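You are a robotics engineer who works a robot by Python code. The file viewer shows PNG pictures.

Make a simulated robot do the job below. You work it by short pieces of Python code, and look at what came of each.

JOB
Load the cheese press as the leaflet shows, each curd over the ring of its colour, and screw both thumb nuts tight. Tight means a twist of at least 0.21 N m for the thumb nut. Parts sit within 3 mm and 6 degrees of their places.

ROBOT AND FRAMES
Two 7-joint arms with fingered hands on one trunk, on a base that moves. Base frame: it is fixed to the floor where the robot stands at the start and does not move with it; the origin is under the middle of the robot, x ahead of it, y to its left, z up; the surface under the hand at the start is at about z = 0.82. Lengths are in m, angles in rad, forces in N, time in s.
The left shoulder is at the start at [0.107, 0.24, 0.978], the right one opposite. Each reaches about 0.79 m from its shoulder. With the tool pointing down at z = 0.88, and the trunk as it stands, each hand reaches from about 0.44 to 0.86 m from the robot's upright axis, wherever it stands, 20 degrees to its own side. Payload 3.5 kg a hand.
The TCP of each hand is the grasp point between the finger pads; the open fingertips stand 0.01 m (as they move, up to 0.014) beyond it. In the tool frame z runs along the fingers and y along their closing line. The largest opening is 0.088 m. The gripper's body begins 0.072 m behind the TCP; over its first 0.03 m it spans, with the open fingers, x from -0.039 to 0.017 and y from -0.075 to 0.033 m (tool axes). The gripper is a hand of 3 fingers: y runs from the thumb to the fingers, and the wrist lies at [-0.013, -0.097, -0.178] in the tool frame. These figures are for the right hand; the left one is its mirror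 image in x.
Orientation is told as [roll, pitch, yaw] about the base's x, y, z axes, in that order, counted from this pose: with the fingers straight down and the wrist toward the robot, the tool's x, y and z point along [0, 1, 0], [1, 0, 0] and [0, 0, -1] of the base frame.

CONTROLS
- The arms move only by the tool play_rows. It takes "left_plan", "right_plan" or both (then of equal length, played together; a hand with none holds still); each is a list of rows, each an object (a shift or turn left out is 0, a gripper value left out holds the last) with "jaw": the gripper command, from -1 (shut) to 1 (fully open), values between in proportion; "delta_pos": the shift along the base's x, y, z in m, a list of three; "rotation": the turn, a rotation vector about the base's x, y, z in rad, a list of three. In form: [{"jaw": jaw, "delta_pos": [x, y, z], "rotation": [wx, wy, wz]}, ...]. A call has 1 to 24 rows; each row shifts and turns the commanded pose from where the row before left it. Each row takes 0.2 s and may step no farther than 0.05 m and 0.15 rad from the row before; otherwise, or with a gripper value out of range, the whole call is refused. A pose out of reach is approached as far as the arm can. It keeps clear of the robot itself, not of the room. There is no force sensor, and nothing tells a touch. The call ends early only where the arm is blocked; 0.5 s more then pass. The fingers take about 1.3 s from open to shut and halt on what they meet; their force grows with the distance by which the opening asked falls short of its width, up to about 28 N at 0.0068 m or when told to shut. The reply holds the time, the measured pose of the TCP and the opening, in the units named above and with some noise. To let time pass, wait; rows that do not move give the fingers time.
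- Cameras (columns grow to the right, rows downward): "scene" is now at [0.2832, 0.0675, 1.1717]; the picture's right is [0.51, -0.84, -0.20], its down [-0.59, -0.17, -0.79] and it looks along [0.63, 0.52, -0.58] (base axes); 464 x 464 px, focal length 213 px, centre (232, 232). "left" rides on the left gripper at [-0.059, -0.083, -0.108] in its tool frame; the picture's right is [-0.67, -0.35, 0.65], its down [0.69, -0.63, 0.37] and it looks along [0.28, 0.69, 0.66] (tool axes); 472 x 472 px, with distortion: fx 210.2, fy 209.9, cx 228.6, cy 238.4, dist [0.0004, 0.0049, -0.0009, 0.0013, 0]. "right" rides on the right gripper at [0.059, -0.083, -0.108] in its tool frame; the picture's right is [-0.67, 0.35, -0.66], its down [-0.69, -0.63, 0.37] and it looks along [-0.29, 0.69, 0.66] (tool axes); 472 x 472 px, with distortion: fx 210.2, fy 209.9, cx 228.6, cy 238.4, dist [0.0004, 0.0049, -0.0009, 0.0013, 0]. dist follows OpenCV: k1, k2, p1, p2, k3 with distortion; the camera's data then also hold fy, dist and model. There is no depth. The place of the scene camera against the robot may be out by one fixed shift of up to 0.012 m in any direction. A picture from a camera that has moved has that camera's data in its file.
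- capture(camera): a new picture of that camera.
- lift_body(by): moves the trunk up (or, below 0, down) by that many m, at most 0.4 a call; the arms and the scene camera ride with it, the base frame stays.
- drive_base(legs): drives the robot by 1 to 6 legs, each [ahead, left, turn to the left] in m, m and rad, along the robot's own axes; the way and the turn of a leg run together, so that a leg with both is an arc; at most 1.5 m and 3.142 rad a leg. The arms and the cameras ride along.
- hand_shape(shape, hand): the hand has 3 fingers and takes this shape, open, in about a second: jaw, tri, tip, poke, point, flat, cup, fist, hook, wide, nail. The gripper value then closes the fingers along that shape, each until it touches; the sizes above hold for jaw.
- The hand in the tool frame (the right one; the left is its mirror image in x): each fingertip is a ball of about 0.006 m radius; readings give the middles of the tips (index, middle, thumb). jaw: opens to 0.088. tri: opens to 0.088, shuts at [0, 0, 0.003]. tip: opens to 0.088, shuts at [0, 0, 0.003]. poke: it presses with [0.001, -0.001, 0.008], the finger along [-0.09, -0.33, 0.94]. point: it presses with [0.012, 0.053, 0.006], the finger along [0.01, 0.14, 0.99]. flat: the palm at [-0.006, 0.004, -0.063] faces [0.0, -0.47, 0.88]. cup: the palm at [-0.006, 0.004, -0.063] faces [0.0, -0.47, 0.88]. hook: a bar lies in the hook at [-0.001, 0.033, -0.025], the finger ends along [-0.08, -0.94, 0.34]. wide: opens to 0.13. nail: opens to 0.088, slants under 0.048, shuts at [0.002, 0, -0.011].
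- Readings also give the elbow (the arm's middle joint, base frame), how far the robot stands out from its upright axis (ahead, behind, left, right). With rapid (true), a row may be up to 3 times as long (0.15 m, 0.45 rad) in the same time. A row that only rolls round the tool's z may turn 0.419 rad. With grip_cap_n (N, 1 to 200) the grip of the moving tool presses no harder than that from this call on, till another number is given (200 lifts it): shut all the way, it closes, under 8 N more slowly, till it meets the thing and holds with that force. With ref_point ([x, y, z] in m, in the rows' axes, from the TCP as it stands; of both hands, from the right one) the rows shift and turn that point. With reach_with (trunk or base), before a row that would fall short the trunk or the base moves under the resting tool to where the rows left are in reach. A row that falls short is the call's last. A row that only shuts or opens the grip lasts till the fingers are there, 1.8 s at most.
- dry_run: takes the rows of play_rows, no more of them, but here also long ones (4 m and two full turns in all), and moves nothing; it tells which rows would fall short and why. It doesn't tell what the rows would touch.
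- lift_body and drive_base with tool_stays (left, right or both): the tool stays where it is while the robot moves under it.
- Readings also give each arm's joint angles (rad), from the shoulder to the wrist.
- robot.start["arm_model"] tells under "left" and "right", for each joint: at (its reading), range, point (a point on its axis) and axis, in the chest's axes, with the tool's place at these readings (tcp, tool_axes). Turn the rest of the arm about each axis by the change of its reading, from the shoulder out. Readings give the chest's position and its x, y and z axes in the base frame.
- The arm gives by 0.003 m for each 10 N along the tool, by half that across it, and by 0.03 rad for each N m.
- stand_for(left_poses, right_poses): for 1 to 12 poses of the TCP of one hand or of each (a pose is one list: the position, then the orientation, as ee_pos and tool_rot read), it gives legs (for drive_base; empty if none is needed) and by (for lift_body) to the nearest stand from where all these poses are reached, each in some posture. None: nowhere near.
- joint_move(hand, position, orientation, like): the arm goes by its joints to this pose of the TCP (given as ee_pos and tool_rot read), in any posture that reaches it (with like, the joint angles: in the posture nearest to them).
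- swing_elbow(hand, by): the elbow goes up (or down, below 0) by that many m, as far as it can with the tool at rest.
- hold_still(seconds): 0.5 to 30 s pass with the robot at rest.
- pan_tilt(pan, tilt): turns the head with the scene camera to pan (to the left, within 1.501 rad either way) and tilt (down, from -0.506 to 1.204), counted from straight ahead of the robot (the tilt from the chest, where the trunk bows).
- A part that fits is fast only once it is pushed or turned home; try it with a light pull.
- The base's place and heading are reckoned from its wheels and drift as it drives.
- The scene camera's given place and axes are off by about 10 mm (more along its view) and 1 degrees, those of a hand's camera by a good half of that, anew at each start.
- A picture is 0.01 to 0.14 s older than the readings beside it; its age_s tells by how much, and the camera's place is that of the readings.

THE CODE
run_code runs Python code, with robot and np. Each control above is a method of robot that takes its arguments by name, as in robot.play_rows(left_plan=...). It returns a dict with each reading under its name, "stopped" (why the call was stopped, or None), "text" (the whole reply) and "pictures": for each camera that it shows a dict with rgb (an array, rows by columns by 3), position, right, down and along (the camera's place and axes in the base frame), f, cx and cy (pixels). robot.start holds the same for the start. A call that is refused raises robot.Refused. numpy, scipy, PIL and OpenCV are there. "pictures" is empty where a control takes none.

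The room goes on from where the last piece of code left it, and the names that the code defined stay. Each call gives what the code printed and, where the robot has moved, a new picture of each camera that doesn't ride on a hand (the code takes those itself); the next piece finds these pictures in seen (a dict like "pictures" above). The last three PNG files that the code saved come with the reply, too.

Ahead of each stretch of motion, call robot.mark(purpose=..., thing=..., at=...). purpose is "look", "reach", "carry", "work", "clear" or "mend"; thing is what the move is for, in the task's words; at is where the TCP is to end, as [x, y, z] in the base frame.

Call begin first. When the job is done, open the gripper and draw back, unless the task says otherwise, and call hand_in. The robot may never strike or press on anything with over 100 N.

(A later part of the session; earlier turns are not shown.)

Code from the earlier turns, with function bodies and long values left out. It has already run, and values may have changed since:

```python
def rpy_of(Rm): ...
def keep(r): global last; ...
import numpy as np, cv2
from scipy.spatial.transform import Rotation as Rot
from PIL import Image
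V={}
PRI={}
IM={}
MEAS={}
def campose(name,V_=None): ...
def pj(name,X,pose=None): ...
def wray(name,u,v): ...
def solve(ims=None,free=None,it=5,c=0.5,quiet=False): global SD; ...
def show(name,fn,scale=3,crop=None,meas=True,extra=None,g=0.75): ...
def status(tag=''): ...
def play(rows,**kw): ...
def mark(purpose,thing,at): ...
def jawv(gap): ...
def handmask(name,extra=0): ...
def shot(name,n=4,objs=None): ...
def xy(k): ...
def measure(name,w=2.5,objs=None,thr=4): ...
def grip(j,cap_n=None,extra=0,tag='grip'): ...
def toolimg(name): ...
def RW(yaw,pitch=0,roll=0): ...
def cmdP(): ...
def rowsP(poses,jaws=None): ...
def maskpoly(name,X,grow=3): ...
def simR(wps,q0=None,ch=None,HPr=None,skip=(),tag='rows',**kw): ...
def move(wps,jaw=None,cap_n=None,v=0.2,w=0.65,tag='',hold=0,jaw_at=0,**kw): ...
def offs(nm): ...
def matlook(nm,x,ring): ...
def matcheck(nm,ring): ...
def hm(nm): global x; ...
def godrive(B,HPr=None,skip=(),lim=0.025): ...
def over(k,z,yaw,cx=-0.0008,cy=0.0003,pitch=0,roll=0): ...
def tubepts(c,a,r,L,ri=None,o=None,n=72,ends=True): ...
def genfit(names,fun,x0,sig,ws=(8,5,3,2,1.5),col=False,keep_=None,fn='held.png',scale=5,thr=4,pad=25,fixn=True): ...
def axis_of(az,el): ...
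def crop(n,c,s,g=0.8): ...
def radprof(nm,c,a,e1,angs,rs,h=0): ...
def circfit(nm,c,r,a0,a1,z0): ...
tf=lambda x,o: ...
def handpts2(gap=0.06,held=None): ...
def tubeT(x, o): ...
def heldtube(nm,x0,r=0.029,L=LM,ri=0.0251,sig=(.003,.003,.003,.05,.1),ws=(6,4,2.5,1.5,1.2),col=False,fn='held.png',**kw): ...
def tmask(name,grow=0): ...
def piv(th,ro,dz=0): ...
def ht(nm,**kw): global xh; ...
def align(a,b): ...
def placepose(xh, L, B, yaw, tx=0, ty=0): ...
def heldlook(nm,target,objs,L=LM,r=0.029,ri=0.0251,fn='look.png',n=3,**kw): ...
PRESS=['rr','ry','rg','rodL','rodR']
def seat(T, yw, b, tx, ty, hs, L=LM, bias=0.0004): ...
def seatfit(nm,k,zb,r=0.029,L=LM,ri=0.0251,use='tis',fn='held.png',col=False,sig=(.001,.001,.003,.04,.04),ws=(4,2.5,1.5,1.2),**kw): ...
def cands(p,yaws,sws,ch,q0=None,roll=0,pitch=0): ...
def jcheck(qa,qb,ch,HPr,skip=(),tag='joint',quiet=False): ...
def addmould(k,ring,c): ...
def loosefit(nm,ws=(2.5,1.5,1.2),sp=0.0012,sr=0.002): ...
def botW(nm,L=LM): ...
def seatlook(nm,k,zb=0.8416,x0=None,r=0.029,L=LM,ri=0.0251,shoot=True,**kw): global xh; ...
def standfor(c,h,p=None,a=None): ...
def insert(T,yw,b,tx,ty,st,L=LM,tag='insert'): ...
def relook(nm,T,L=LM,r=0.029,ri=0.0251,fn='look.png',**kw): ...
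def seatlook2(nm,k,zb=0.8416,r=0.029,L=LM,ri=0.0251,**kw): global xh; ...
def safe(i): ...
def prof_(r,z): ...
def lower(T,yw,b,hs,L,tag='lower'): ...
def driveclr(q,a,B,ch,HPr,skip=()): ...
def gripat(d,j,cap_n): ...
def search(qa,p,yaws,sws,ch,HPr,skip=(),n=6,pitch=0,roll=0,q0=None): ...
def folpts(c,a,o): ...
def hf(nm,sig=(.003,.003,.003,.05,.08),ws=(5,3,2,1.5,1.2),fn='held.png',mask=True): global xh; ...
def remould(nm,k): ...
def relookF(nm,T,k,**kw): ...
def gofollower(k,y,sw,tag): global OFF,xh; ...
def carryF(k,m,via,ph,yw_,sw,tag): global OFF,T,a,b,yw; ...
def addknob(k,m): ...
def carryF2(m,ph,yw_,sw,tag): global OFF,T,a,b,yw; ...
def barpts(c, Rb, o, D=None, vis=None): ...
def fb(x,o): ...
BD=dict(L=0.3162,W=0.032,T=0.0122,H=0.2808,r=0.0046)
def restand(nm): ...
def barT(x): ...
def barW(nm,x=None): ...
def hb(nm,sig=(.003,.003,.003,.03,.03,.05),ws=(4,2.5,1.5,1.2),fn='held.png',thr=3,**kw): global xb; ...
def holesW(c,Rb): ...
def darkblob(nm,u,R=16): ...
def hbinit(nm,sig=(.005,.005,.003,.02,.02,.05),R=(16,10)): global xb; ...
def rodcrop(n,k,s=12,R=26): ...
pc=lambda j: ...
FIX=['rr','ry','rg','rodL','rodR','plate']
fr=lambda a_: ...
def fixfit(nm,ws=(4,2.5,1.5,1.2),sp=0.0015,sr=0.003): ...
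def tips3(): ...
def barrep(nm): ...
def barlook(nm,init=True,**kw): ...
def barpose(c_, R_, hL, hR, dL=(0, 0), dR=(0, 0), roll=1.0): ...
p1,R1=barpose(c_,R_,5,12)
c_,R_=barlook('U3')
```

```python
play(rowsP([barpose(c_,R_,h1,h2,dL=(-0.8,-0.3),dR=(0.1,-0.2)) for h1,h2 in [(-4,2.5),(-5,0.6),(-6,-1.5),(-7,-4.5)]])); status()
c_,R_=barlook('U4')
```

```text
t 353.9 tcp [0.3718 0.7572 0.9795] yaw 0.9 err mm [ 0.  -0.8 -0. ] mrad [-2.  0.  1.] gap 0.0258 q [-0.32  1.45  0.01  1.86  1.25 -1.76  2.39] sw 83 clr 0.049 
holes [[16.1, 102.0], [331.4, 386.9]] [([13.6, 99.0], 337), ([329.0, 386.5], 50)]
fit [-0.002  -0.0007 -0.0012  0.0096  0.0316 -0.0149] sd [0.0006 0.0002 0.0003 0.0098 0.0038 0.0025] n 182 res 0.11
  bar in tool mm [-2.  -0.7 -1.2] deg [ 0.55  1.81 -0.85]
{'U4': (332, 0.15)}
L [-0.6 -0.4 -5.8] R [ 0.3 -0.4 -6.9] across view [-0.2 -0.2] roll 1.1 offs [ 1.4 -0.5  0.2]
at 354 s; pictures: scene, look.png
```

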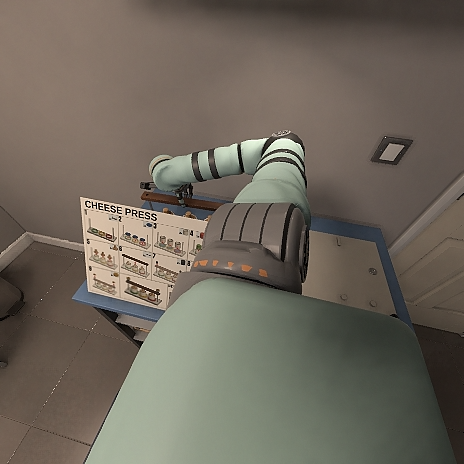

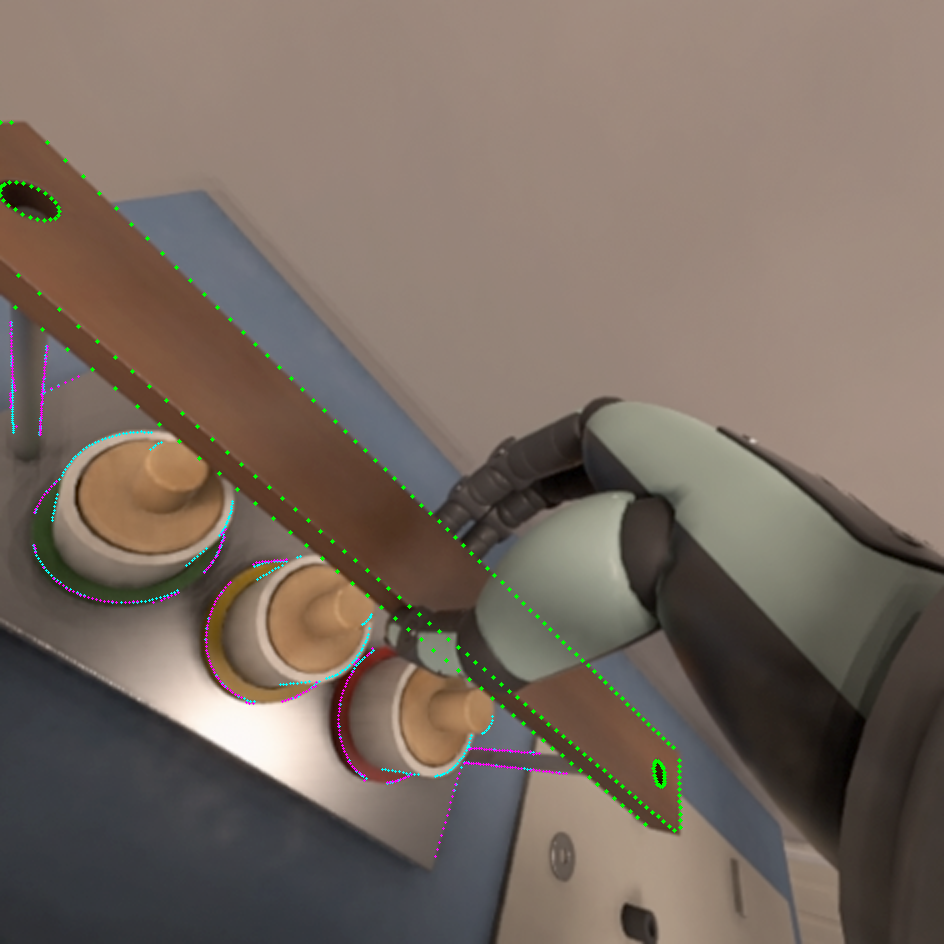

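```python
play(rowsP([barpose(c_,R_,h,h,dL=(-0.4,-0.3),dR=(0.1,-0.3)) for h in [-9,-14,-20,-26,-32,-38,-44,-49,-52.5]])); status()
shot('U5',n=4,objs=PRESS); Image.fromarray(crop('U5',(0,0,472,472),2)).save('a.png')
hb('U5',ws=(5,3,2,1.5),keep_=lambda u,K,P:~np.isin(K,['L','R'])); fixfit('U5'); c_,R_=barrep('U5')
```

```text
t 356.2 tcp [0.3704 0.7587 0.936 ] yaw 0.9 err mm [-1.5  0.6  2.6] mrad [-2.  2. -0.] gap 0.0174 q [-0.24  1.34 -0.1   1.79  1.14 -1.71  2.35] sw 86 clr 0.032 
fit [-0.0023 -0.001  -0.003   0.0175  0.0388 -0.0281] sd [0.0028 0.0005 0.0009 0.0119 0.0062 0.0037] n 40 res 0.31
  bar in tool mm [-2.3 -1.  -3. ] deg [ 1.    2.22 -1.61]
{'U5': (236, 0.19)}
L [ -5.3   0.7 -49.3] R [ -0.4   0.9 -51. ] across view [-4.3  0. ] roll -0.7 offs [-0.8  0.7  0.7]
at 356 s; pictures: scene, a.png, held.png
```

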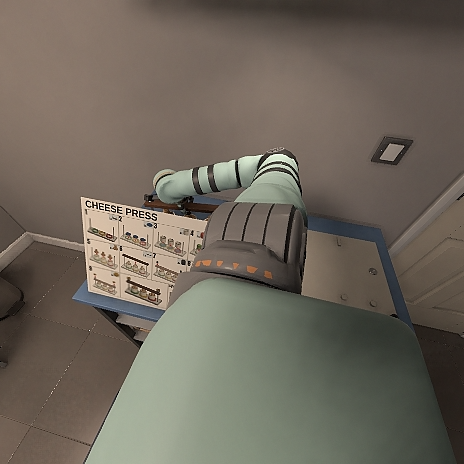

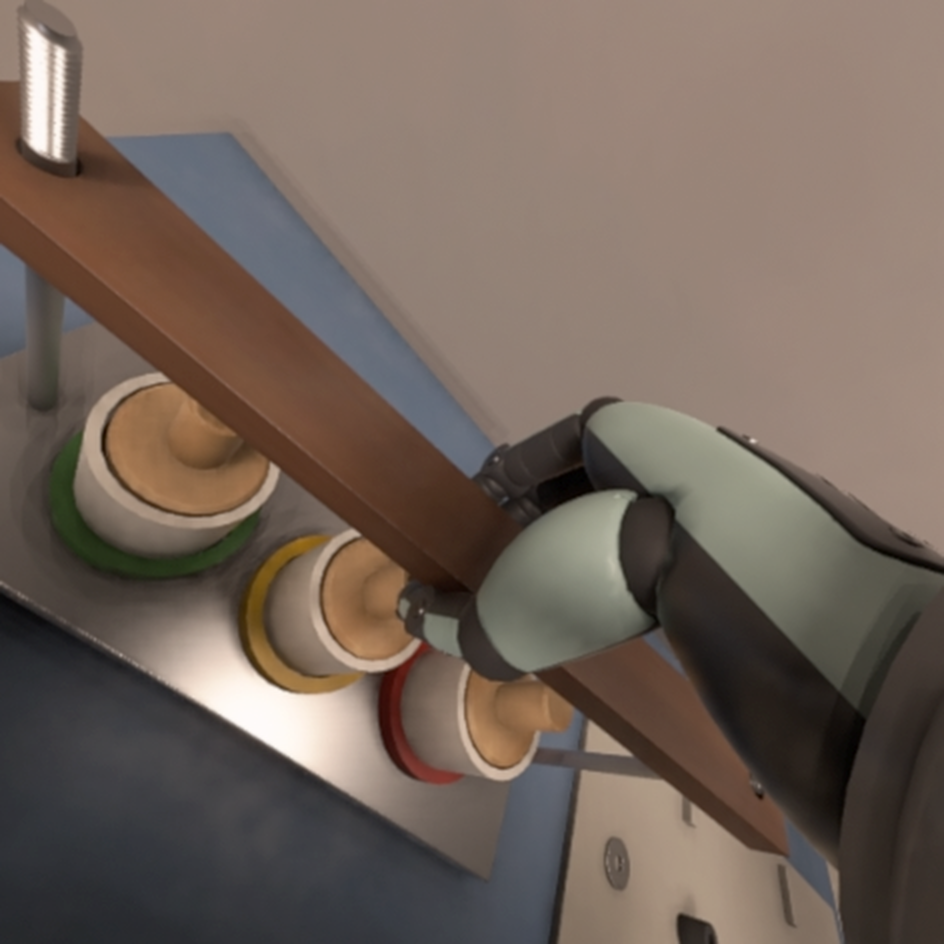

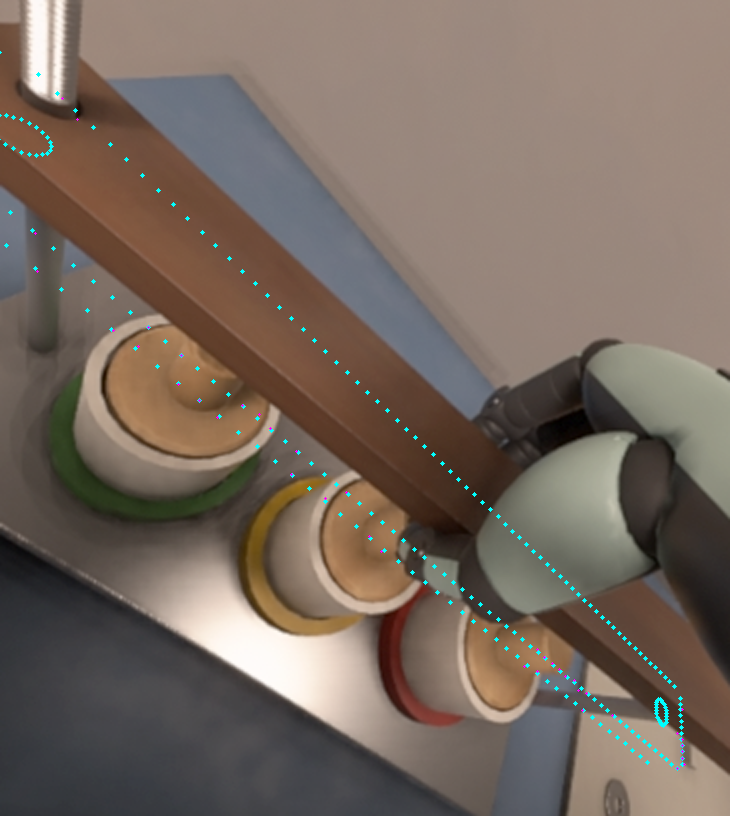

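```python
def barrods(x):
    A=tips3()+[[x[3],x[4],x[0]],[x[5],x[4],x[1]]]; al=(A[0]-A[1])/np.linalg.norm(A[0]-A[1]); acr=np.cross(al,[0,0,1.]); acr/=np.linalg.norm(acr); Rn=np.c_[acr,al,np.cross(acr,al)]@Rot.from_rotvec([0,x[2],0]).as_matrix()
    return A.mean(0)+Rn[:,2]*BD['T']/2,Rn   # x: heights of the holes' middles under the tips, roll, offsets
def barfit2(nm,x0,ws=(6,4,2.5,1.5),holes=False):
    handmask(nm,3); c_,R_=barrods(x0); vis=(campose(nm)[0]-c_)@R_
    x=genfit([nm],lambda x,o:barpts(*barrods(x),o,vis=vis),x0,[.004,.004,.05,.0005,.0005,.0005],ws=ws,thr=3,keep_=None if holes else (lambda u,K,P:~np.isin(K,['L','R'])))
    print('top face under the tips, mm: L %.1f R %.1f roll %.1f slant %.2f'%((x[0]+BD['T']/2)*1000,(x[1]+BD['T']/2)*1000,np.degrees(x[2]),np.degrees((x[1]-x[0])/BD['H']))); return x
o,d=wray('U5',25,78); t=(np.linalg.norm(xy('rodL')-o[:2]))/np.linalg.norm(d[:2]); zl=(o+t*d)[2]
o,d=wray('U5',380,393); t=(np.linalg.norm(xy('rodR')-o[:2]))/np.linalg.norm(d[:2]); zr=(o+t*d)[2]; print(zl,zr)
xr=barfit2('U5',np.array([zl-0.9752-0.006,zr-0.9752-0.006,0,0,0,0])); print(last['right_fingertips'])
Image.fromarray(np.hstack([crop('U5',(340,370,410,440),11,0.6),crop('U5',(0,30,70,100),11,0.6)])).save('a.png')
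```

```text
0.9479522096131994 0.9734428425229351
fit [-0.0333 -0.0091  0.0077 -0.0003 -0.0002 -0.0005] sd [0.0004 0.0006 0.0077 0.0003 0.0004 0.0004] n 124 res 0.14
top face under the tips, mm: L -27.2 R -3.0 roll 0.4 slant 4.94
[[0.0058, 0.0122, 0.0037], [-0.01, 0.0102, 0.0018], [0.0014, -0.013, 0.0021]]
at 356 s; pictures: held.png, a.png
```

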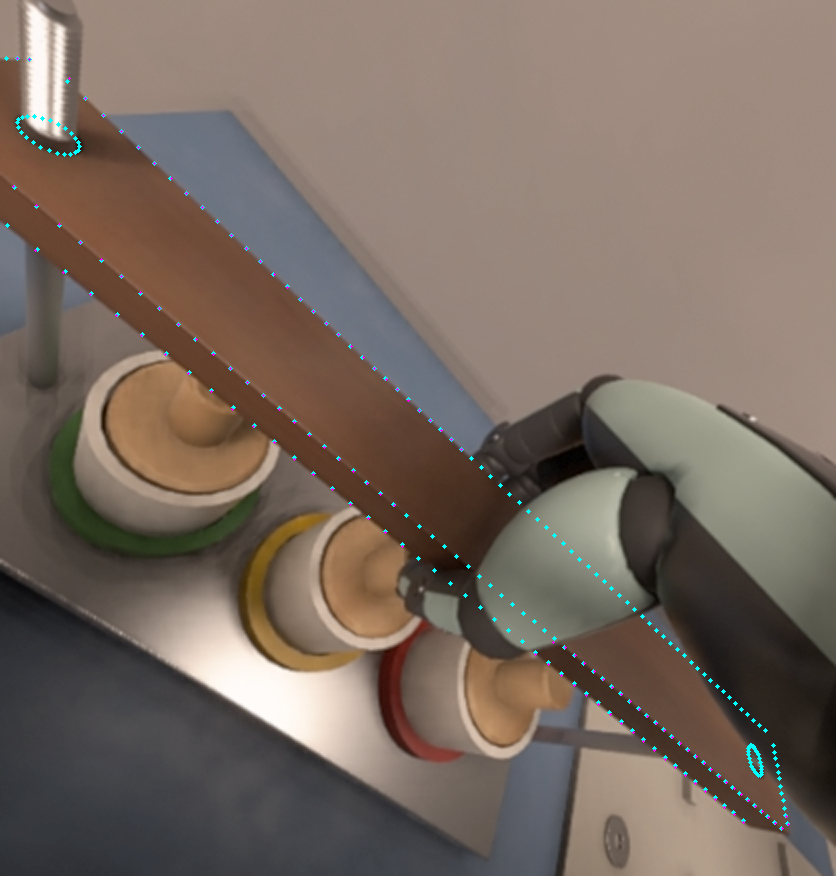

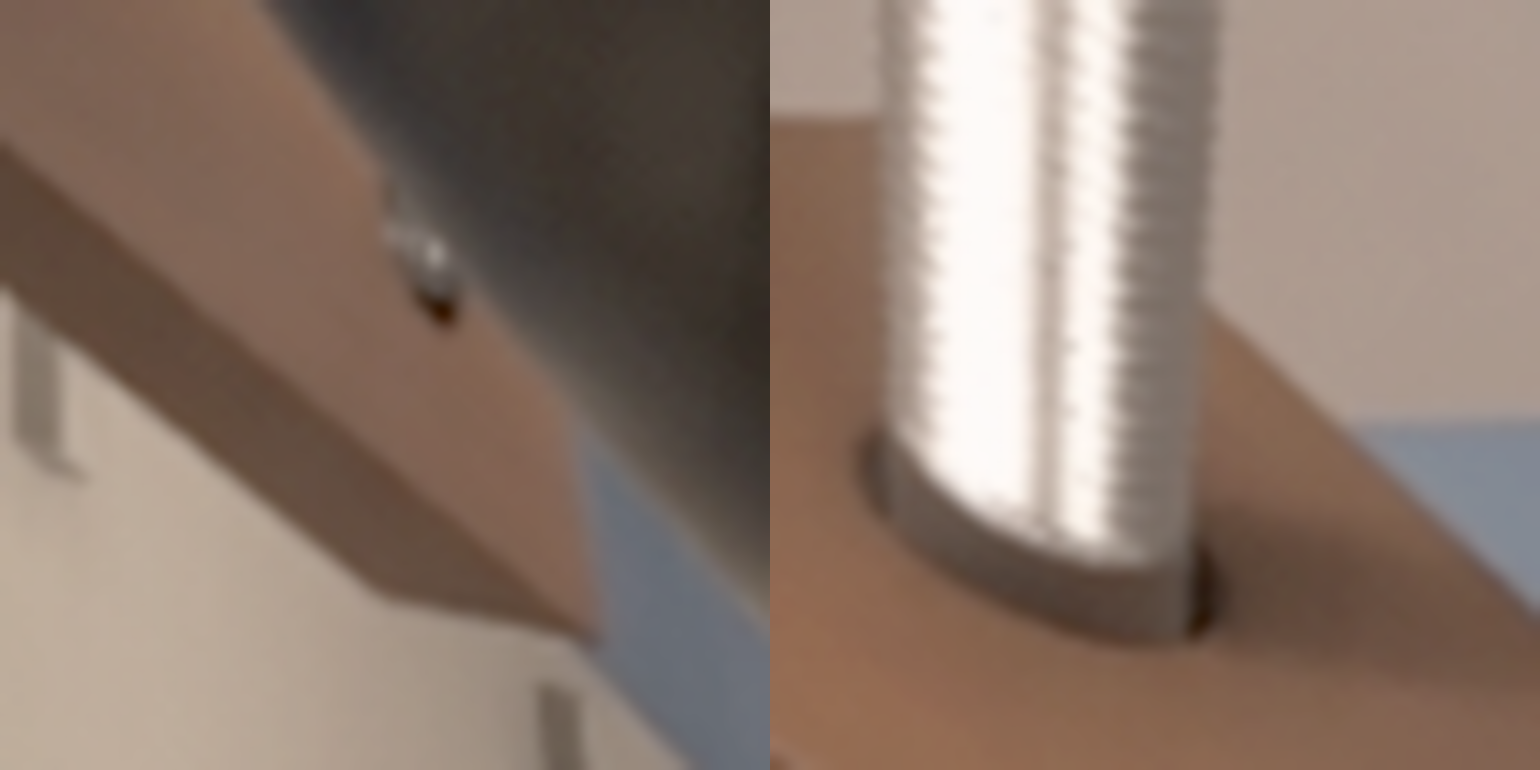

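```python
c_,R_=barrods(xr); yg=0.657; pg=c_+R_[:,1]*((yg-c_[1])/R_[1,1]); print(pg)
mark('mend','bar',(pg[0],yg,0.933))
Hs=handpts2(0.052); OFF=np.array([0.0005,0,0.0])
Rg=RW(1.5,1.5,0); wps=[(np.r_[cmdP()[0][:2]+[0.0005,-0.02],0.955],Rg,0.08),(pg+[0.0005,0,-0.0022]-OFF,Rg,0.1)]
simR(wps+[(np.r_[pg[:2],0.932],Rg)],HPr=Hs,skip=('rr','ry'))
grip(jawv(0.054),10)
move(wps,tag='along')
shot('U6',n=4,objs=PRESS); Image.fromarray(crop('U6',(0,0,472,472),2)).save('a.png')
```

```text
[0.375  0.657  0.9686]
rows leaf 0.042 obj 0.015 (end 0.015) margin 0.25 j1 sw 83>75 [-0.8   1.33  0.26  1.96  1.02 -1.46  2.29]
grip t 357.9 tcp [0.3711 0.7584 0.9341] yaw 0.9 err mm [-0.9  0.2  0.7] mrad [-1.  1. -0.] gap 0.0572 q [-0.24  1.34 -0.1   1.78  1.14 -1.71  2.35] sw 86 clr 0.033 
   tips [[0.0051, 0.0328, 0.0042], [-0.0089, 0.0326, 0.004], [0.0001, -0.0338, 0.0023]]
along t 360.3 tcp [0.3767 0.6575 0.9665] yaw 1.4 err mm [1.7 0.5 0.1] mrad [-3.  0.  1.] gap 0.0571 q [-0.9   1.31  0.44  2.02  1.11 -1.52  2.24] sw 78 clr 0.058
at 360 s; pictures: scene, a.png
```

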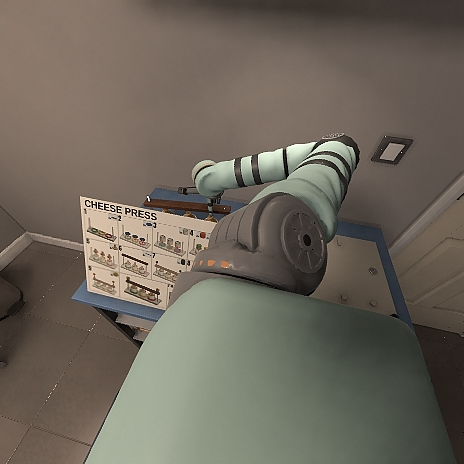

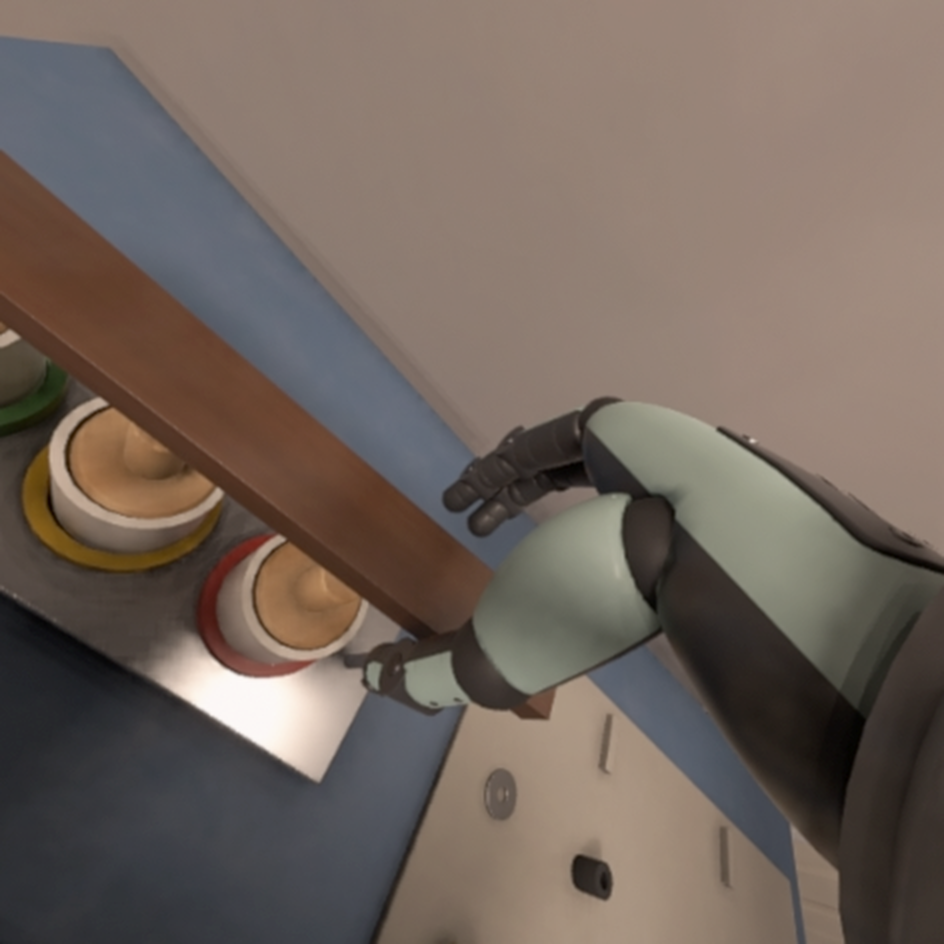

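```python
def barmask(nm,x):
    c_,R_=barrods(x); handmask(nm); P=barpts(c_,R_,campose(nm)[0])[0]; o,Rc_=campose(nm); P=P[(P-o)@Rc_[:,2]>0.03]; maskpoly(nm,P,3)
def barlook2(nm,x,ws=(5,3,2,1.5)):
    barmask(nm,x); fixfit(nm); x=barfit2(nm,x,ws); c_,R_=barrods(x); pt,Rt=toolimg(nm); s=(pt-c_)@R_[:,1]; print('bar top under the hand, tool mm',((c_+s*R_[:,1]-pt)@Rt*1000).round(1),'offs',(offs(nm)[0]*1000).round(1)); return x
xr=barlook2('U6',xr)
```

```text
{'U6': (159, 0.2)}
fit [-0.0311 -0.0091  0.0003 -0.0004 -0.0005 -0.0014] sd [0.0008 0.0005 0.0084 0.0004 0.0004 0.0003] n 90 res 0.1
top face under the tips, mm: L -25.0 R -3.0 roll 0.0 slant 4.48
bar top under the hand, tool mm [ 0.1 -2.  -1.6] offs [1.1 0.1 0.8]
at 360 s; pictures: held.png
```

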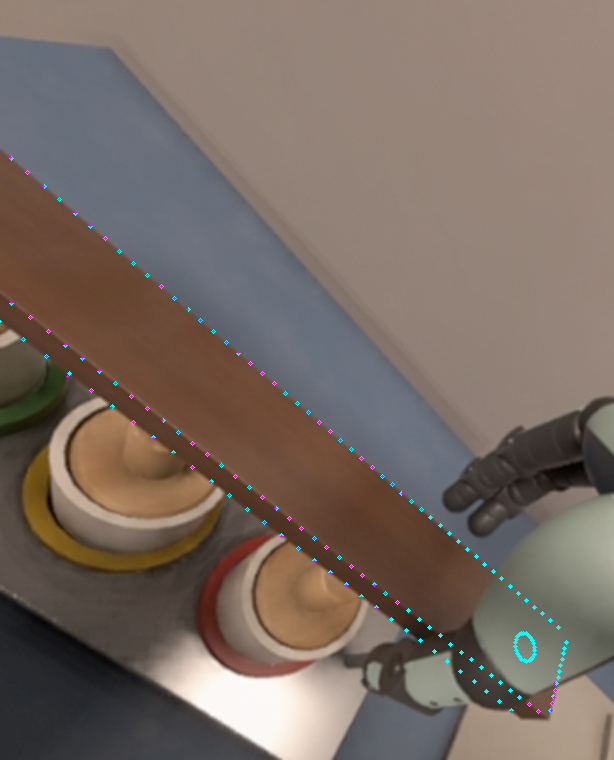

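```python
gripat([0,-0.0014,-0.0005],-1,10)
p0,R0_=cmdP(); play(rowsP([(p0-[0,0,h*1e-3],R0_) for h in (2,5,9,13,16)])); status(); print(last['right_fingertips'])
shot('U7',n=4,objs=PRESS); Image.fromarray(crop('U7',(0,0,472,472),2)).save('a.png')
```

```text
grip t 362.5 tcp [0.3743 0.656  0.9661] yaw 1.3 err mm [ 0.7 -1.  -0.8] mrad [-2.  2.  3.] gap 0.0272 q [-0.9   1.31  0.44  2.03  1.11 -1.53  2.25] sw 78 clr 0.058 
   tips [[0.0045, 0.0195, 0.0029], [-0.0088, 0.0193, 0.0028], [-0.0005, -0.0208, 0.002]]
 t 364.0 tcp [0.3735 0.6567 0.9509] yaw 1.4 err mm [-0.1 -0.3 -0. ] mrad [-1. -1.  1.] gap 0.0236 q [-0.85  1.3   0.36  2.    1.06 -1.5   2.25] sw 78 clr 0.048 
[[0.004, 0.0142, 0.0023], [-0.0089, 0.0127, 0.0023], [0.0006, -0.0177, 0.0018]]
at 364 s; pictures: scene, a.png
```

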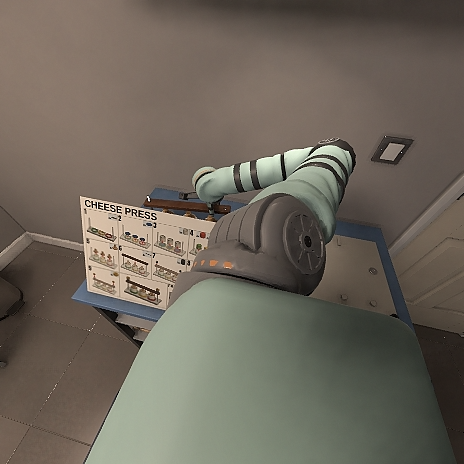

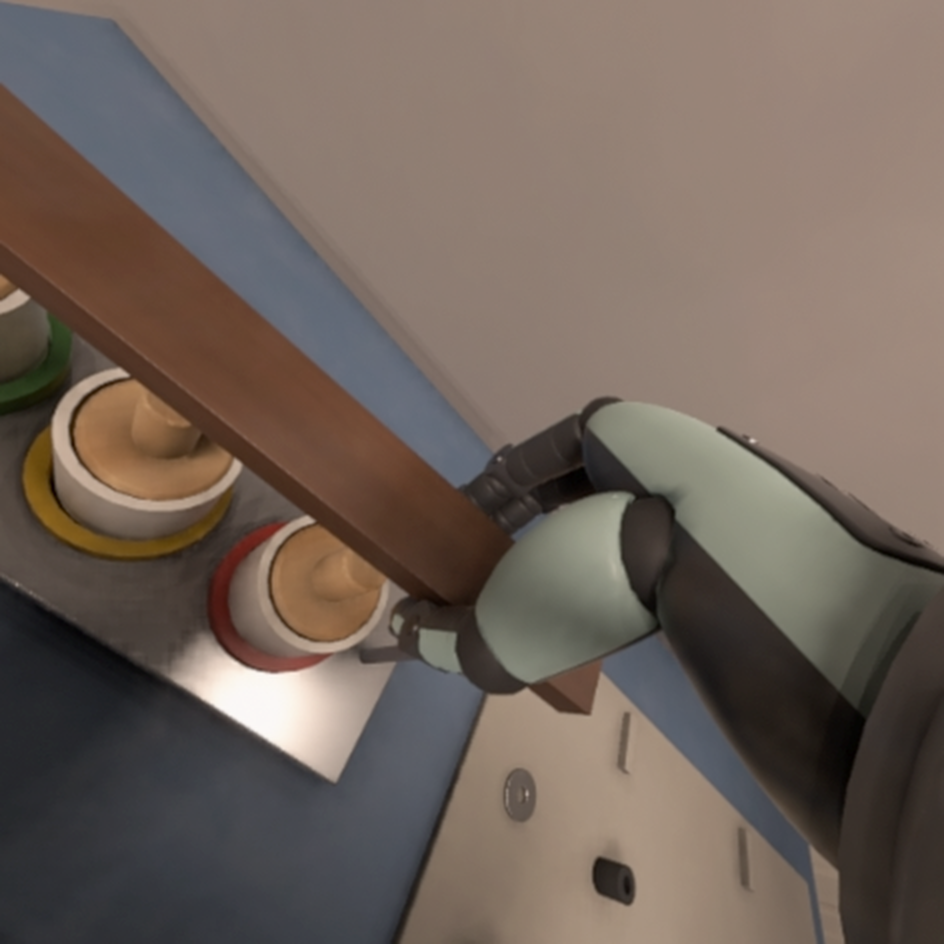

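```python
xr=barlook2('U7',xr,ws=(8,5,3,2,1.5))
```

```text
{'U7': (208, 0.17)}
fit [-0.0316 -0.0086 -0.0608 -0.0007 -0.0002 -0.0013] sd [0.0007 0.0004 0.0077 0.0004 0.0004 0.0003] n 91 res 0.09
top face under the tips, mm: L -25.5 R -2.5 roll -3.5 slant 4.70
bar top under the hand, tool mm [  1.6  -1.  -19.1] offs [ 0.7 -0.3 -0.9]
at 364 s; pictures: held.png
```

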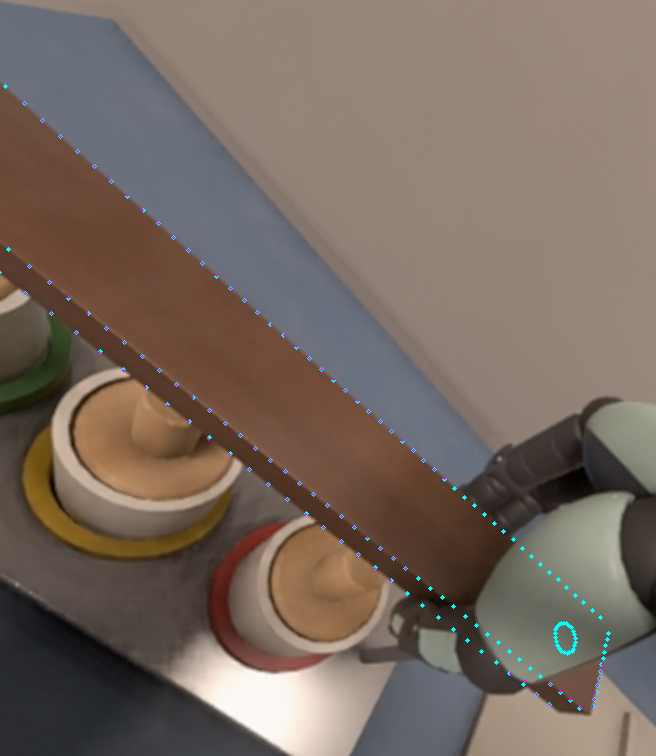

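```python
grip(jawv(0.046),10)
Rg=RW(1.5,1.5,0); c_,R_=barrods(xr); yg=0.652; pg=c_+R_[:,1]*((yg-c_[1])/R_[1,1]); print(pg)
move([(np.r_[pg[0],0.654,pg[2]+0.0145],Rg,0.08)],tag='above')
grip(-1,10)
shot('U8',n=3,objs=PRESS); Image.fromarray(crop('U8',(0,0,472,472),2)).save('a.png'); xr=barlook2('U8',xr)
```

```text
grip t 365.4 tcp [0.3738 0.6572 0.9503] yaw 1.4 err mm [ 0.2  0.2 -0.6] mrad [-2. -1.  1.] gap 0.045 q [-0.86  1.3   0.36  2.    1.06 -1.5   2.25] sw 78 clr 0.049 
   tips [[0.0047, 0.0288, 0.0029], [-0.0091, 0.0287, 0.0038], [-0.0003, -0.0293, 0.0016]]
[0.3739 0.652  0.9697]
above t 366.6 tcp [0.3741 0.6536 0.9827] yaw 1.4 err mm [ 0.2 -0.4 -1.5] mrad [-2.  1.  1.] gap 0.045 q [-0.89  1.25  0.49  2.04  1.13 -1.59  2.2 ] sw 83 clr 0.060 
grip t 369.3 tcp [0.374  0.6537 0.9825] yaw 1.4 err mm [ 0.1 -0.3 -1.7] mrad [-2.  1.  1.] gap 0.0 q [-0.89  1.25  0.49  2.04  1.13 -1.59  2.2 ] sw 83 clr 0.059 
   tips [[0.0051, 0.0024, 0.0023], [-0.0092, 0.0027, 0.0031], [0.0003, -0.0051, 0.0024]]
{'U8': (186, 0.15)}
fit [-0.0305 -0.009   0.0073 -0.0006 -0.0001 -0.0015] sd [0.0009 0.0005 0.0092 0.0004 0.0004 0.0003] n 115 res 0.09
top face under the tips, mm: L -24.4 R -2.9 roll 0.4 slant 4.38
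bar top under the hand, tool mm [-1.  -0.8 13.6] offs [ 1.4 -0.4 -1.3]
at 369 s; pictures: scene, a.png, held.png
```

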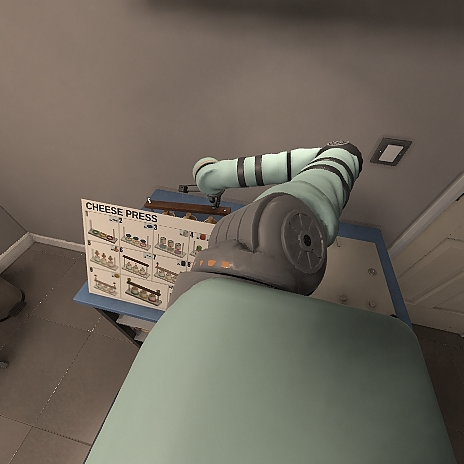

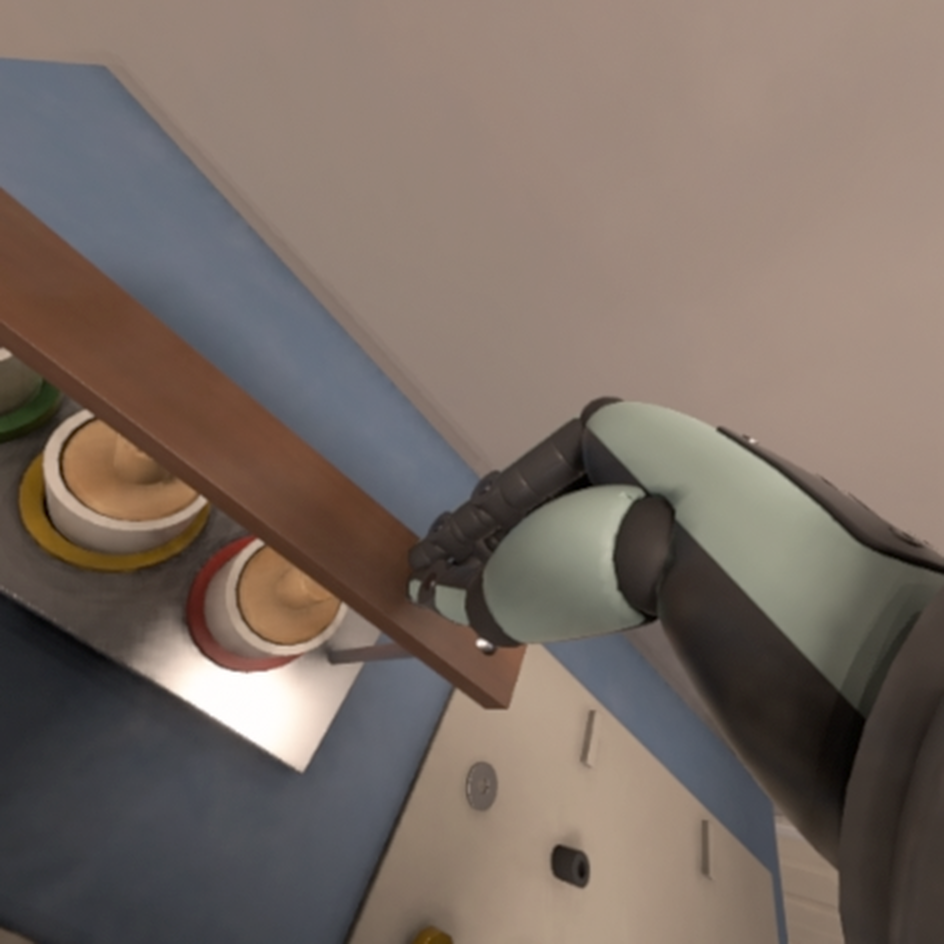

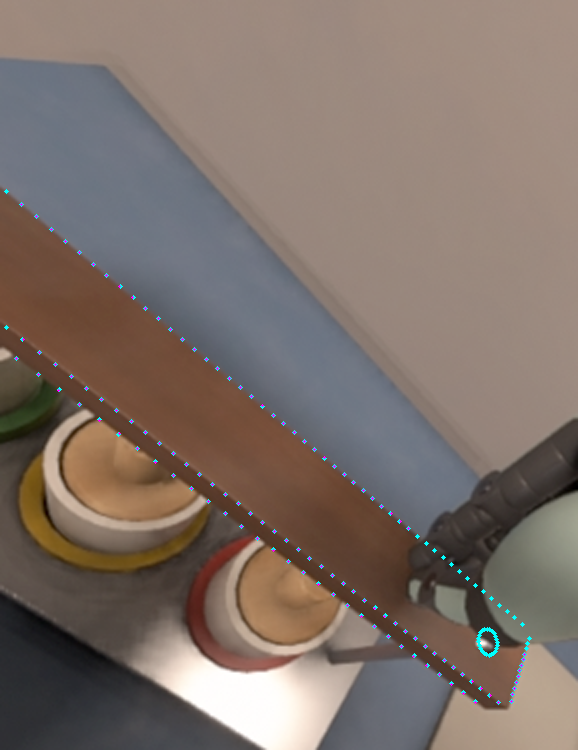

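```python
p0,R0_=cmdP(); play(rowsP([(p0+[0,-0.003,-h*1e-3],R0_) for h in (3.5,6.5,9,11.5,13.5)])); status(); print(last['right_fingertips'])
shot('U9',n=3,objs=PRESS); Image.fromarray(crop('U9',(0,0,472,472),2)).save('a.png'); xr=barlook2('U9',xr,ws=(8,5,3,2,1.5))
```

```text
t 370.7 tcp [0.3733 0.6524 0.9786] yaw 1.6 err mm [-0.7  1.4  7.9] mrad [-13.   5.  -1.] gap 0.0 q [-0.88  1.24  0.47  2.04  1.1  -1.57  2.2 ] sw 83 clr 0.056 
[[0.0043, 0.0019, 0.003], [-0.01, -0.0002, 0.0016], [-0.0008, -0.0032, 0.0014]]
{'U9': (197, 0.16)}
fit [-0.0305 -0.0091  0.0168 -0.0006 -0.0001 -0.0016] sd [0.0009 0.0005 0.0086 0.0004 0.0004 0.0003] n 113 res 0.09
top face under the tips, mm: L -24.4 R -3.0 roll 1.0 slant 4.35
bar top under the hand, tool mm [-0.8 -0.4  9.3] offs [0.7 1.7 8. ]
at 371 s; pictures: scene, a.png, held.png
```

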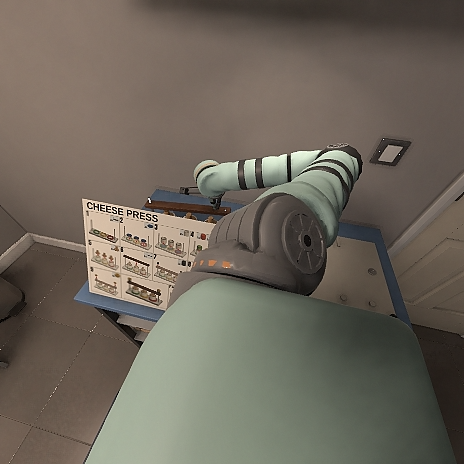

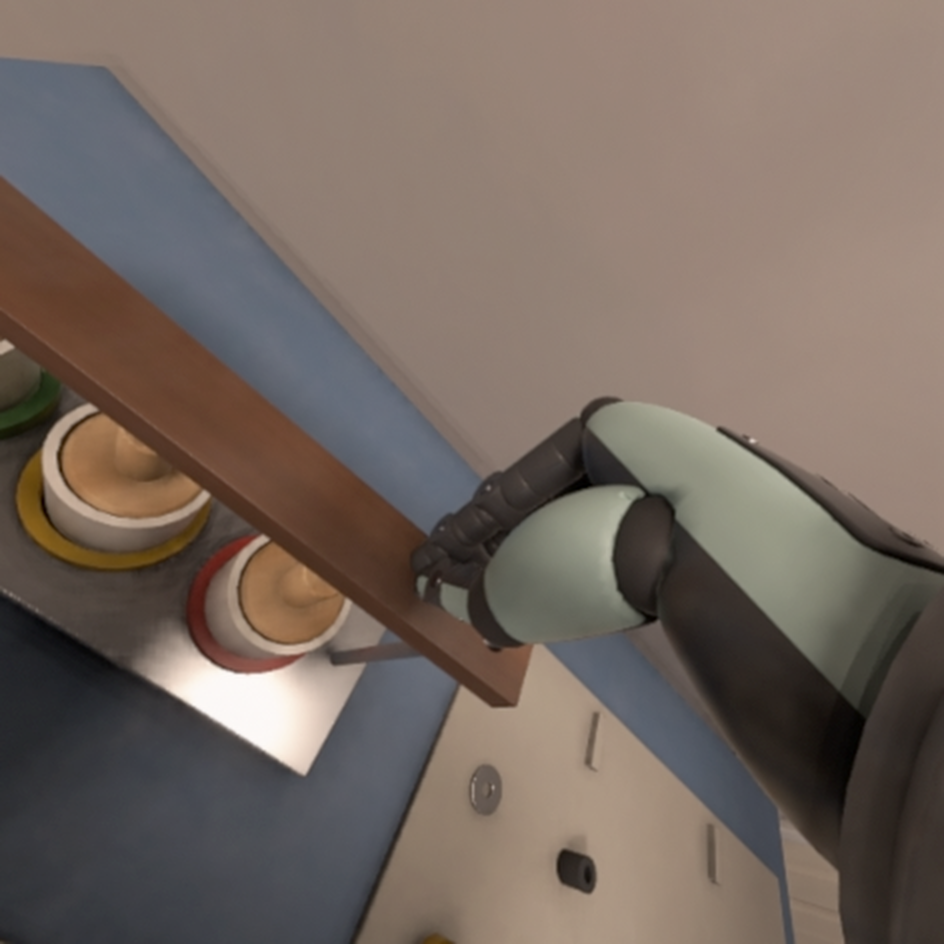

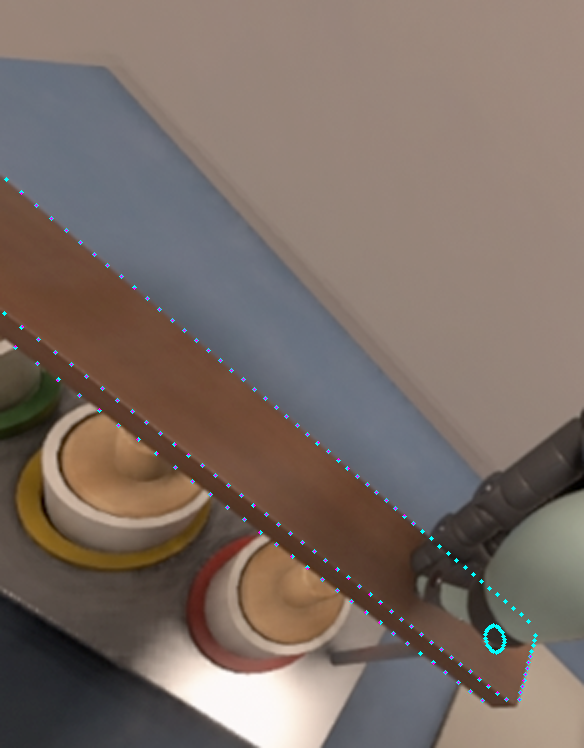

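```python
def zoom(n,c,s=14,g=0.55,pts=None):
    im=crop(n,c,s,g)
    if pts is not None:
        for v in pj(n,pts): cv2.circle(im,tuple(int(a) for a in (v-c[:2]+.5)*s),2,(0,255,0),-1)
    return im
an=np.linspace(0,6.28,24); ring=lambda k,z,r:np.c_[xy(k)[0]+r*np.cos(an),xy(k)[1]+r*np.sin(an),0*an+z]
Image.fromarray(np.hstack([zoom('U8',(200,295,270,365),13),zoom('U8',(200,295,270,365),13,pts=np.vstack([ring('rodR',0.9752,0.0031),ring('rodR',0.9722,0.0046),ring('rodR',0.951,0.0038)]))])).save('a.png')
handmask('K4'); IM['K4']['objs']=IM['K5']['objs']; 
Image.fromarray(zoom('K5',(290,100,390,170),14,0.7)).save('b.png')
o=campose('K5')[0]
for u in [(317.5,147),(377,114)]:
    o,d=wray('K5',*u); t=np.linalg.norm(xy('rodL')-o[:2])/np.linalg.norm(d[:2]); print(u,(o+t*d).round(4))
```

```text
(317.5, 147) [0.3695 0.8958 0.9526]
(377, 114) [0.3693 0.8963 0.9758]
at 371 s; pictures: a.png, b.png
```

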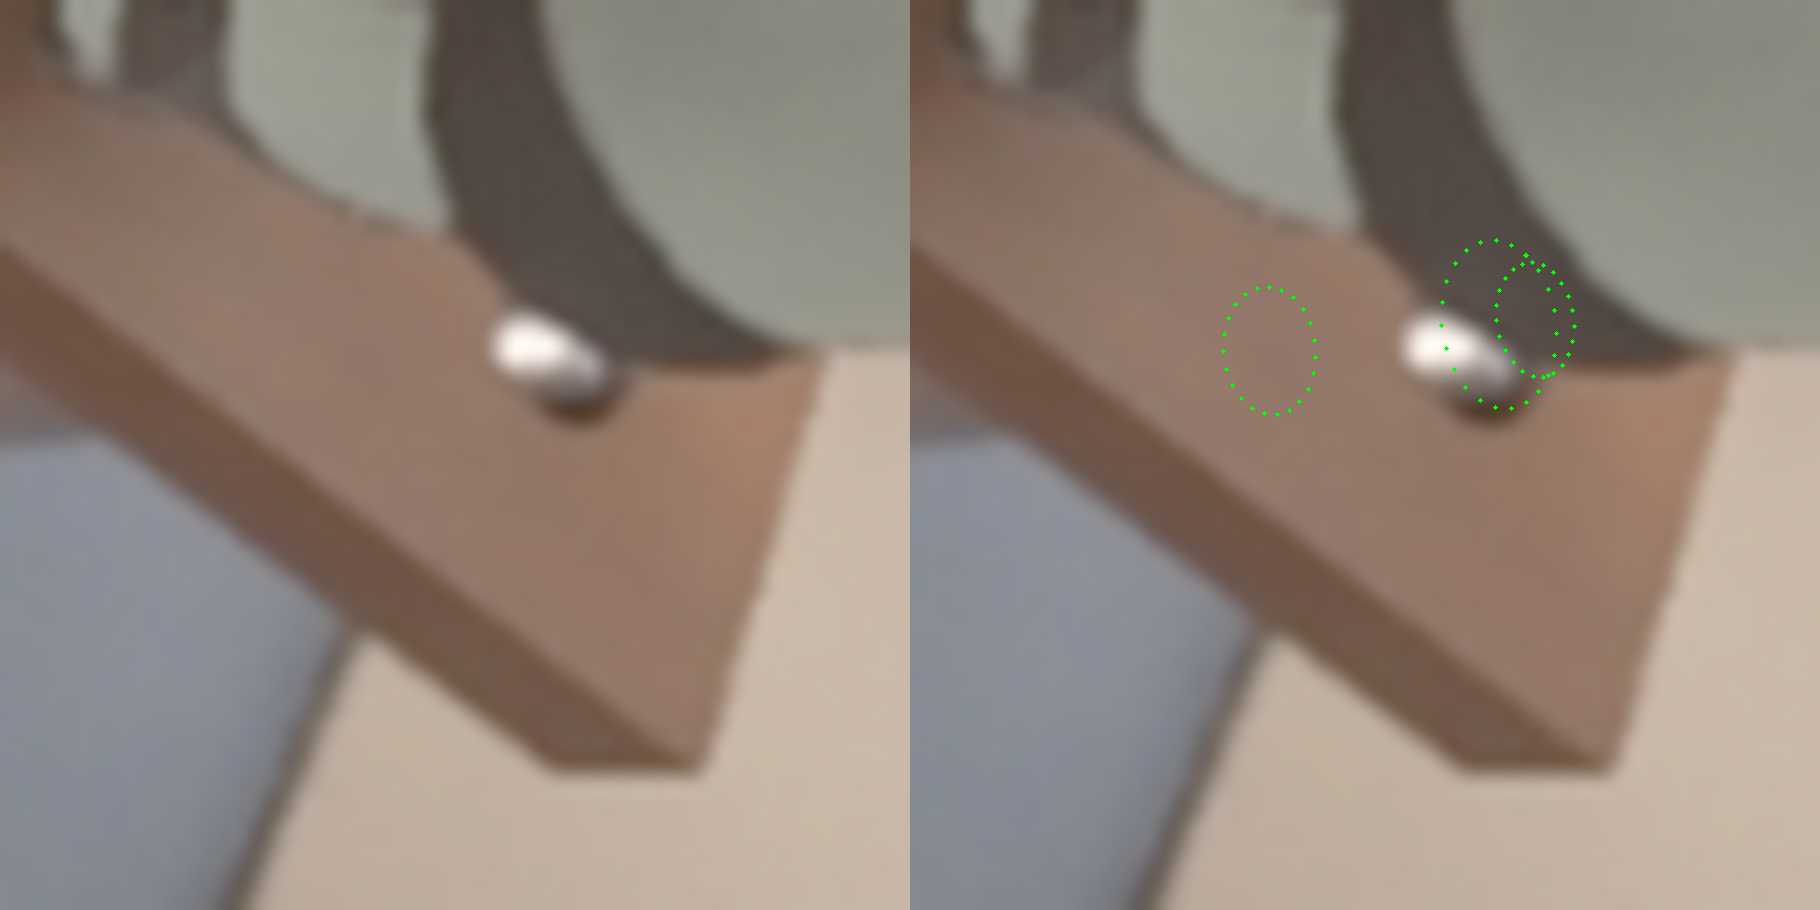

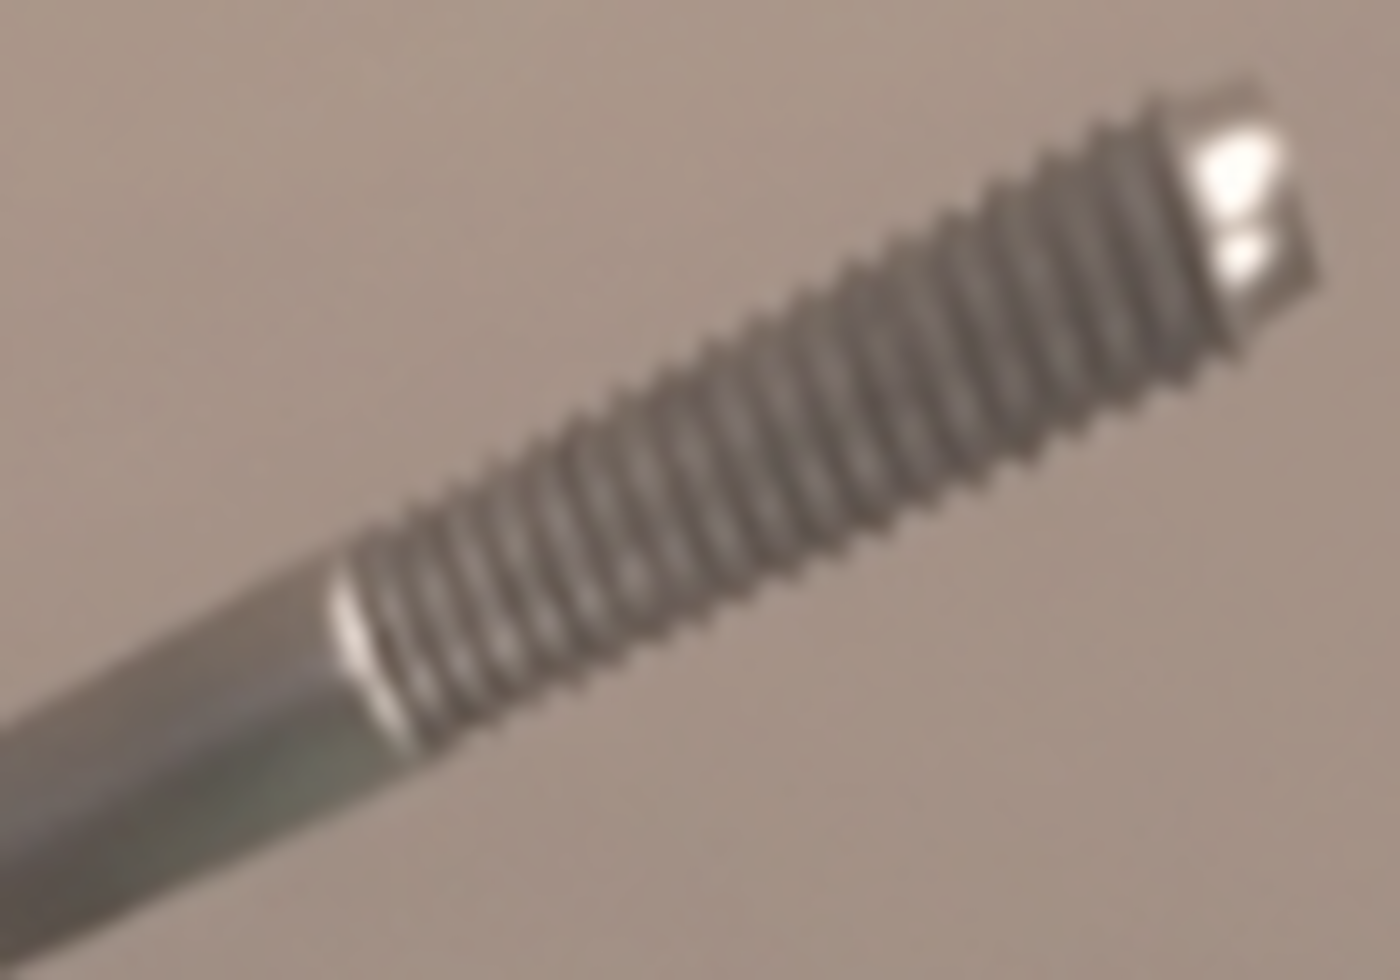

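```python
p0,R0_=cmdP(); play(rowsP([(p0+np.array(d)*1e-3,R0_) for d in [(0,0,4),(0,0,7),(1.5,0,7),(3,0,7),(4,0,6.5)]])); status(); print(last['right_fingertips'])
shot('U10',n=3,objs=PRESS); Image.fromarray(crop('U10',(0,0,472,472),2)).save('a.png')
```

```text
t 372.1 tcp [0.3757 0.6513 0.9793] yaw 1.6 err mm [-2.2  0.3  2.1] mrad [-1.  2. -1.] gap 0.0 q [-0.88  1.24  0.48  2.03  1.12 -1.57  2.19] sw 83 clr 0.061 
[[0.0043, 0.0019, 0.003], [-0.01, -0.0002, 0.0016], [-0.0008, -0.0032, 0.0014]]
at 372 s; pictures: scene, a.png
```

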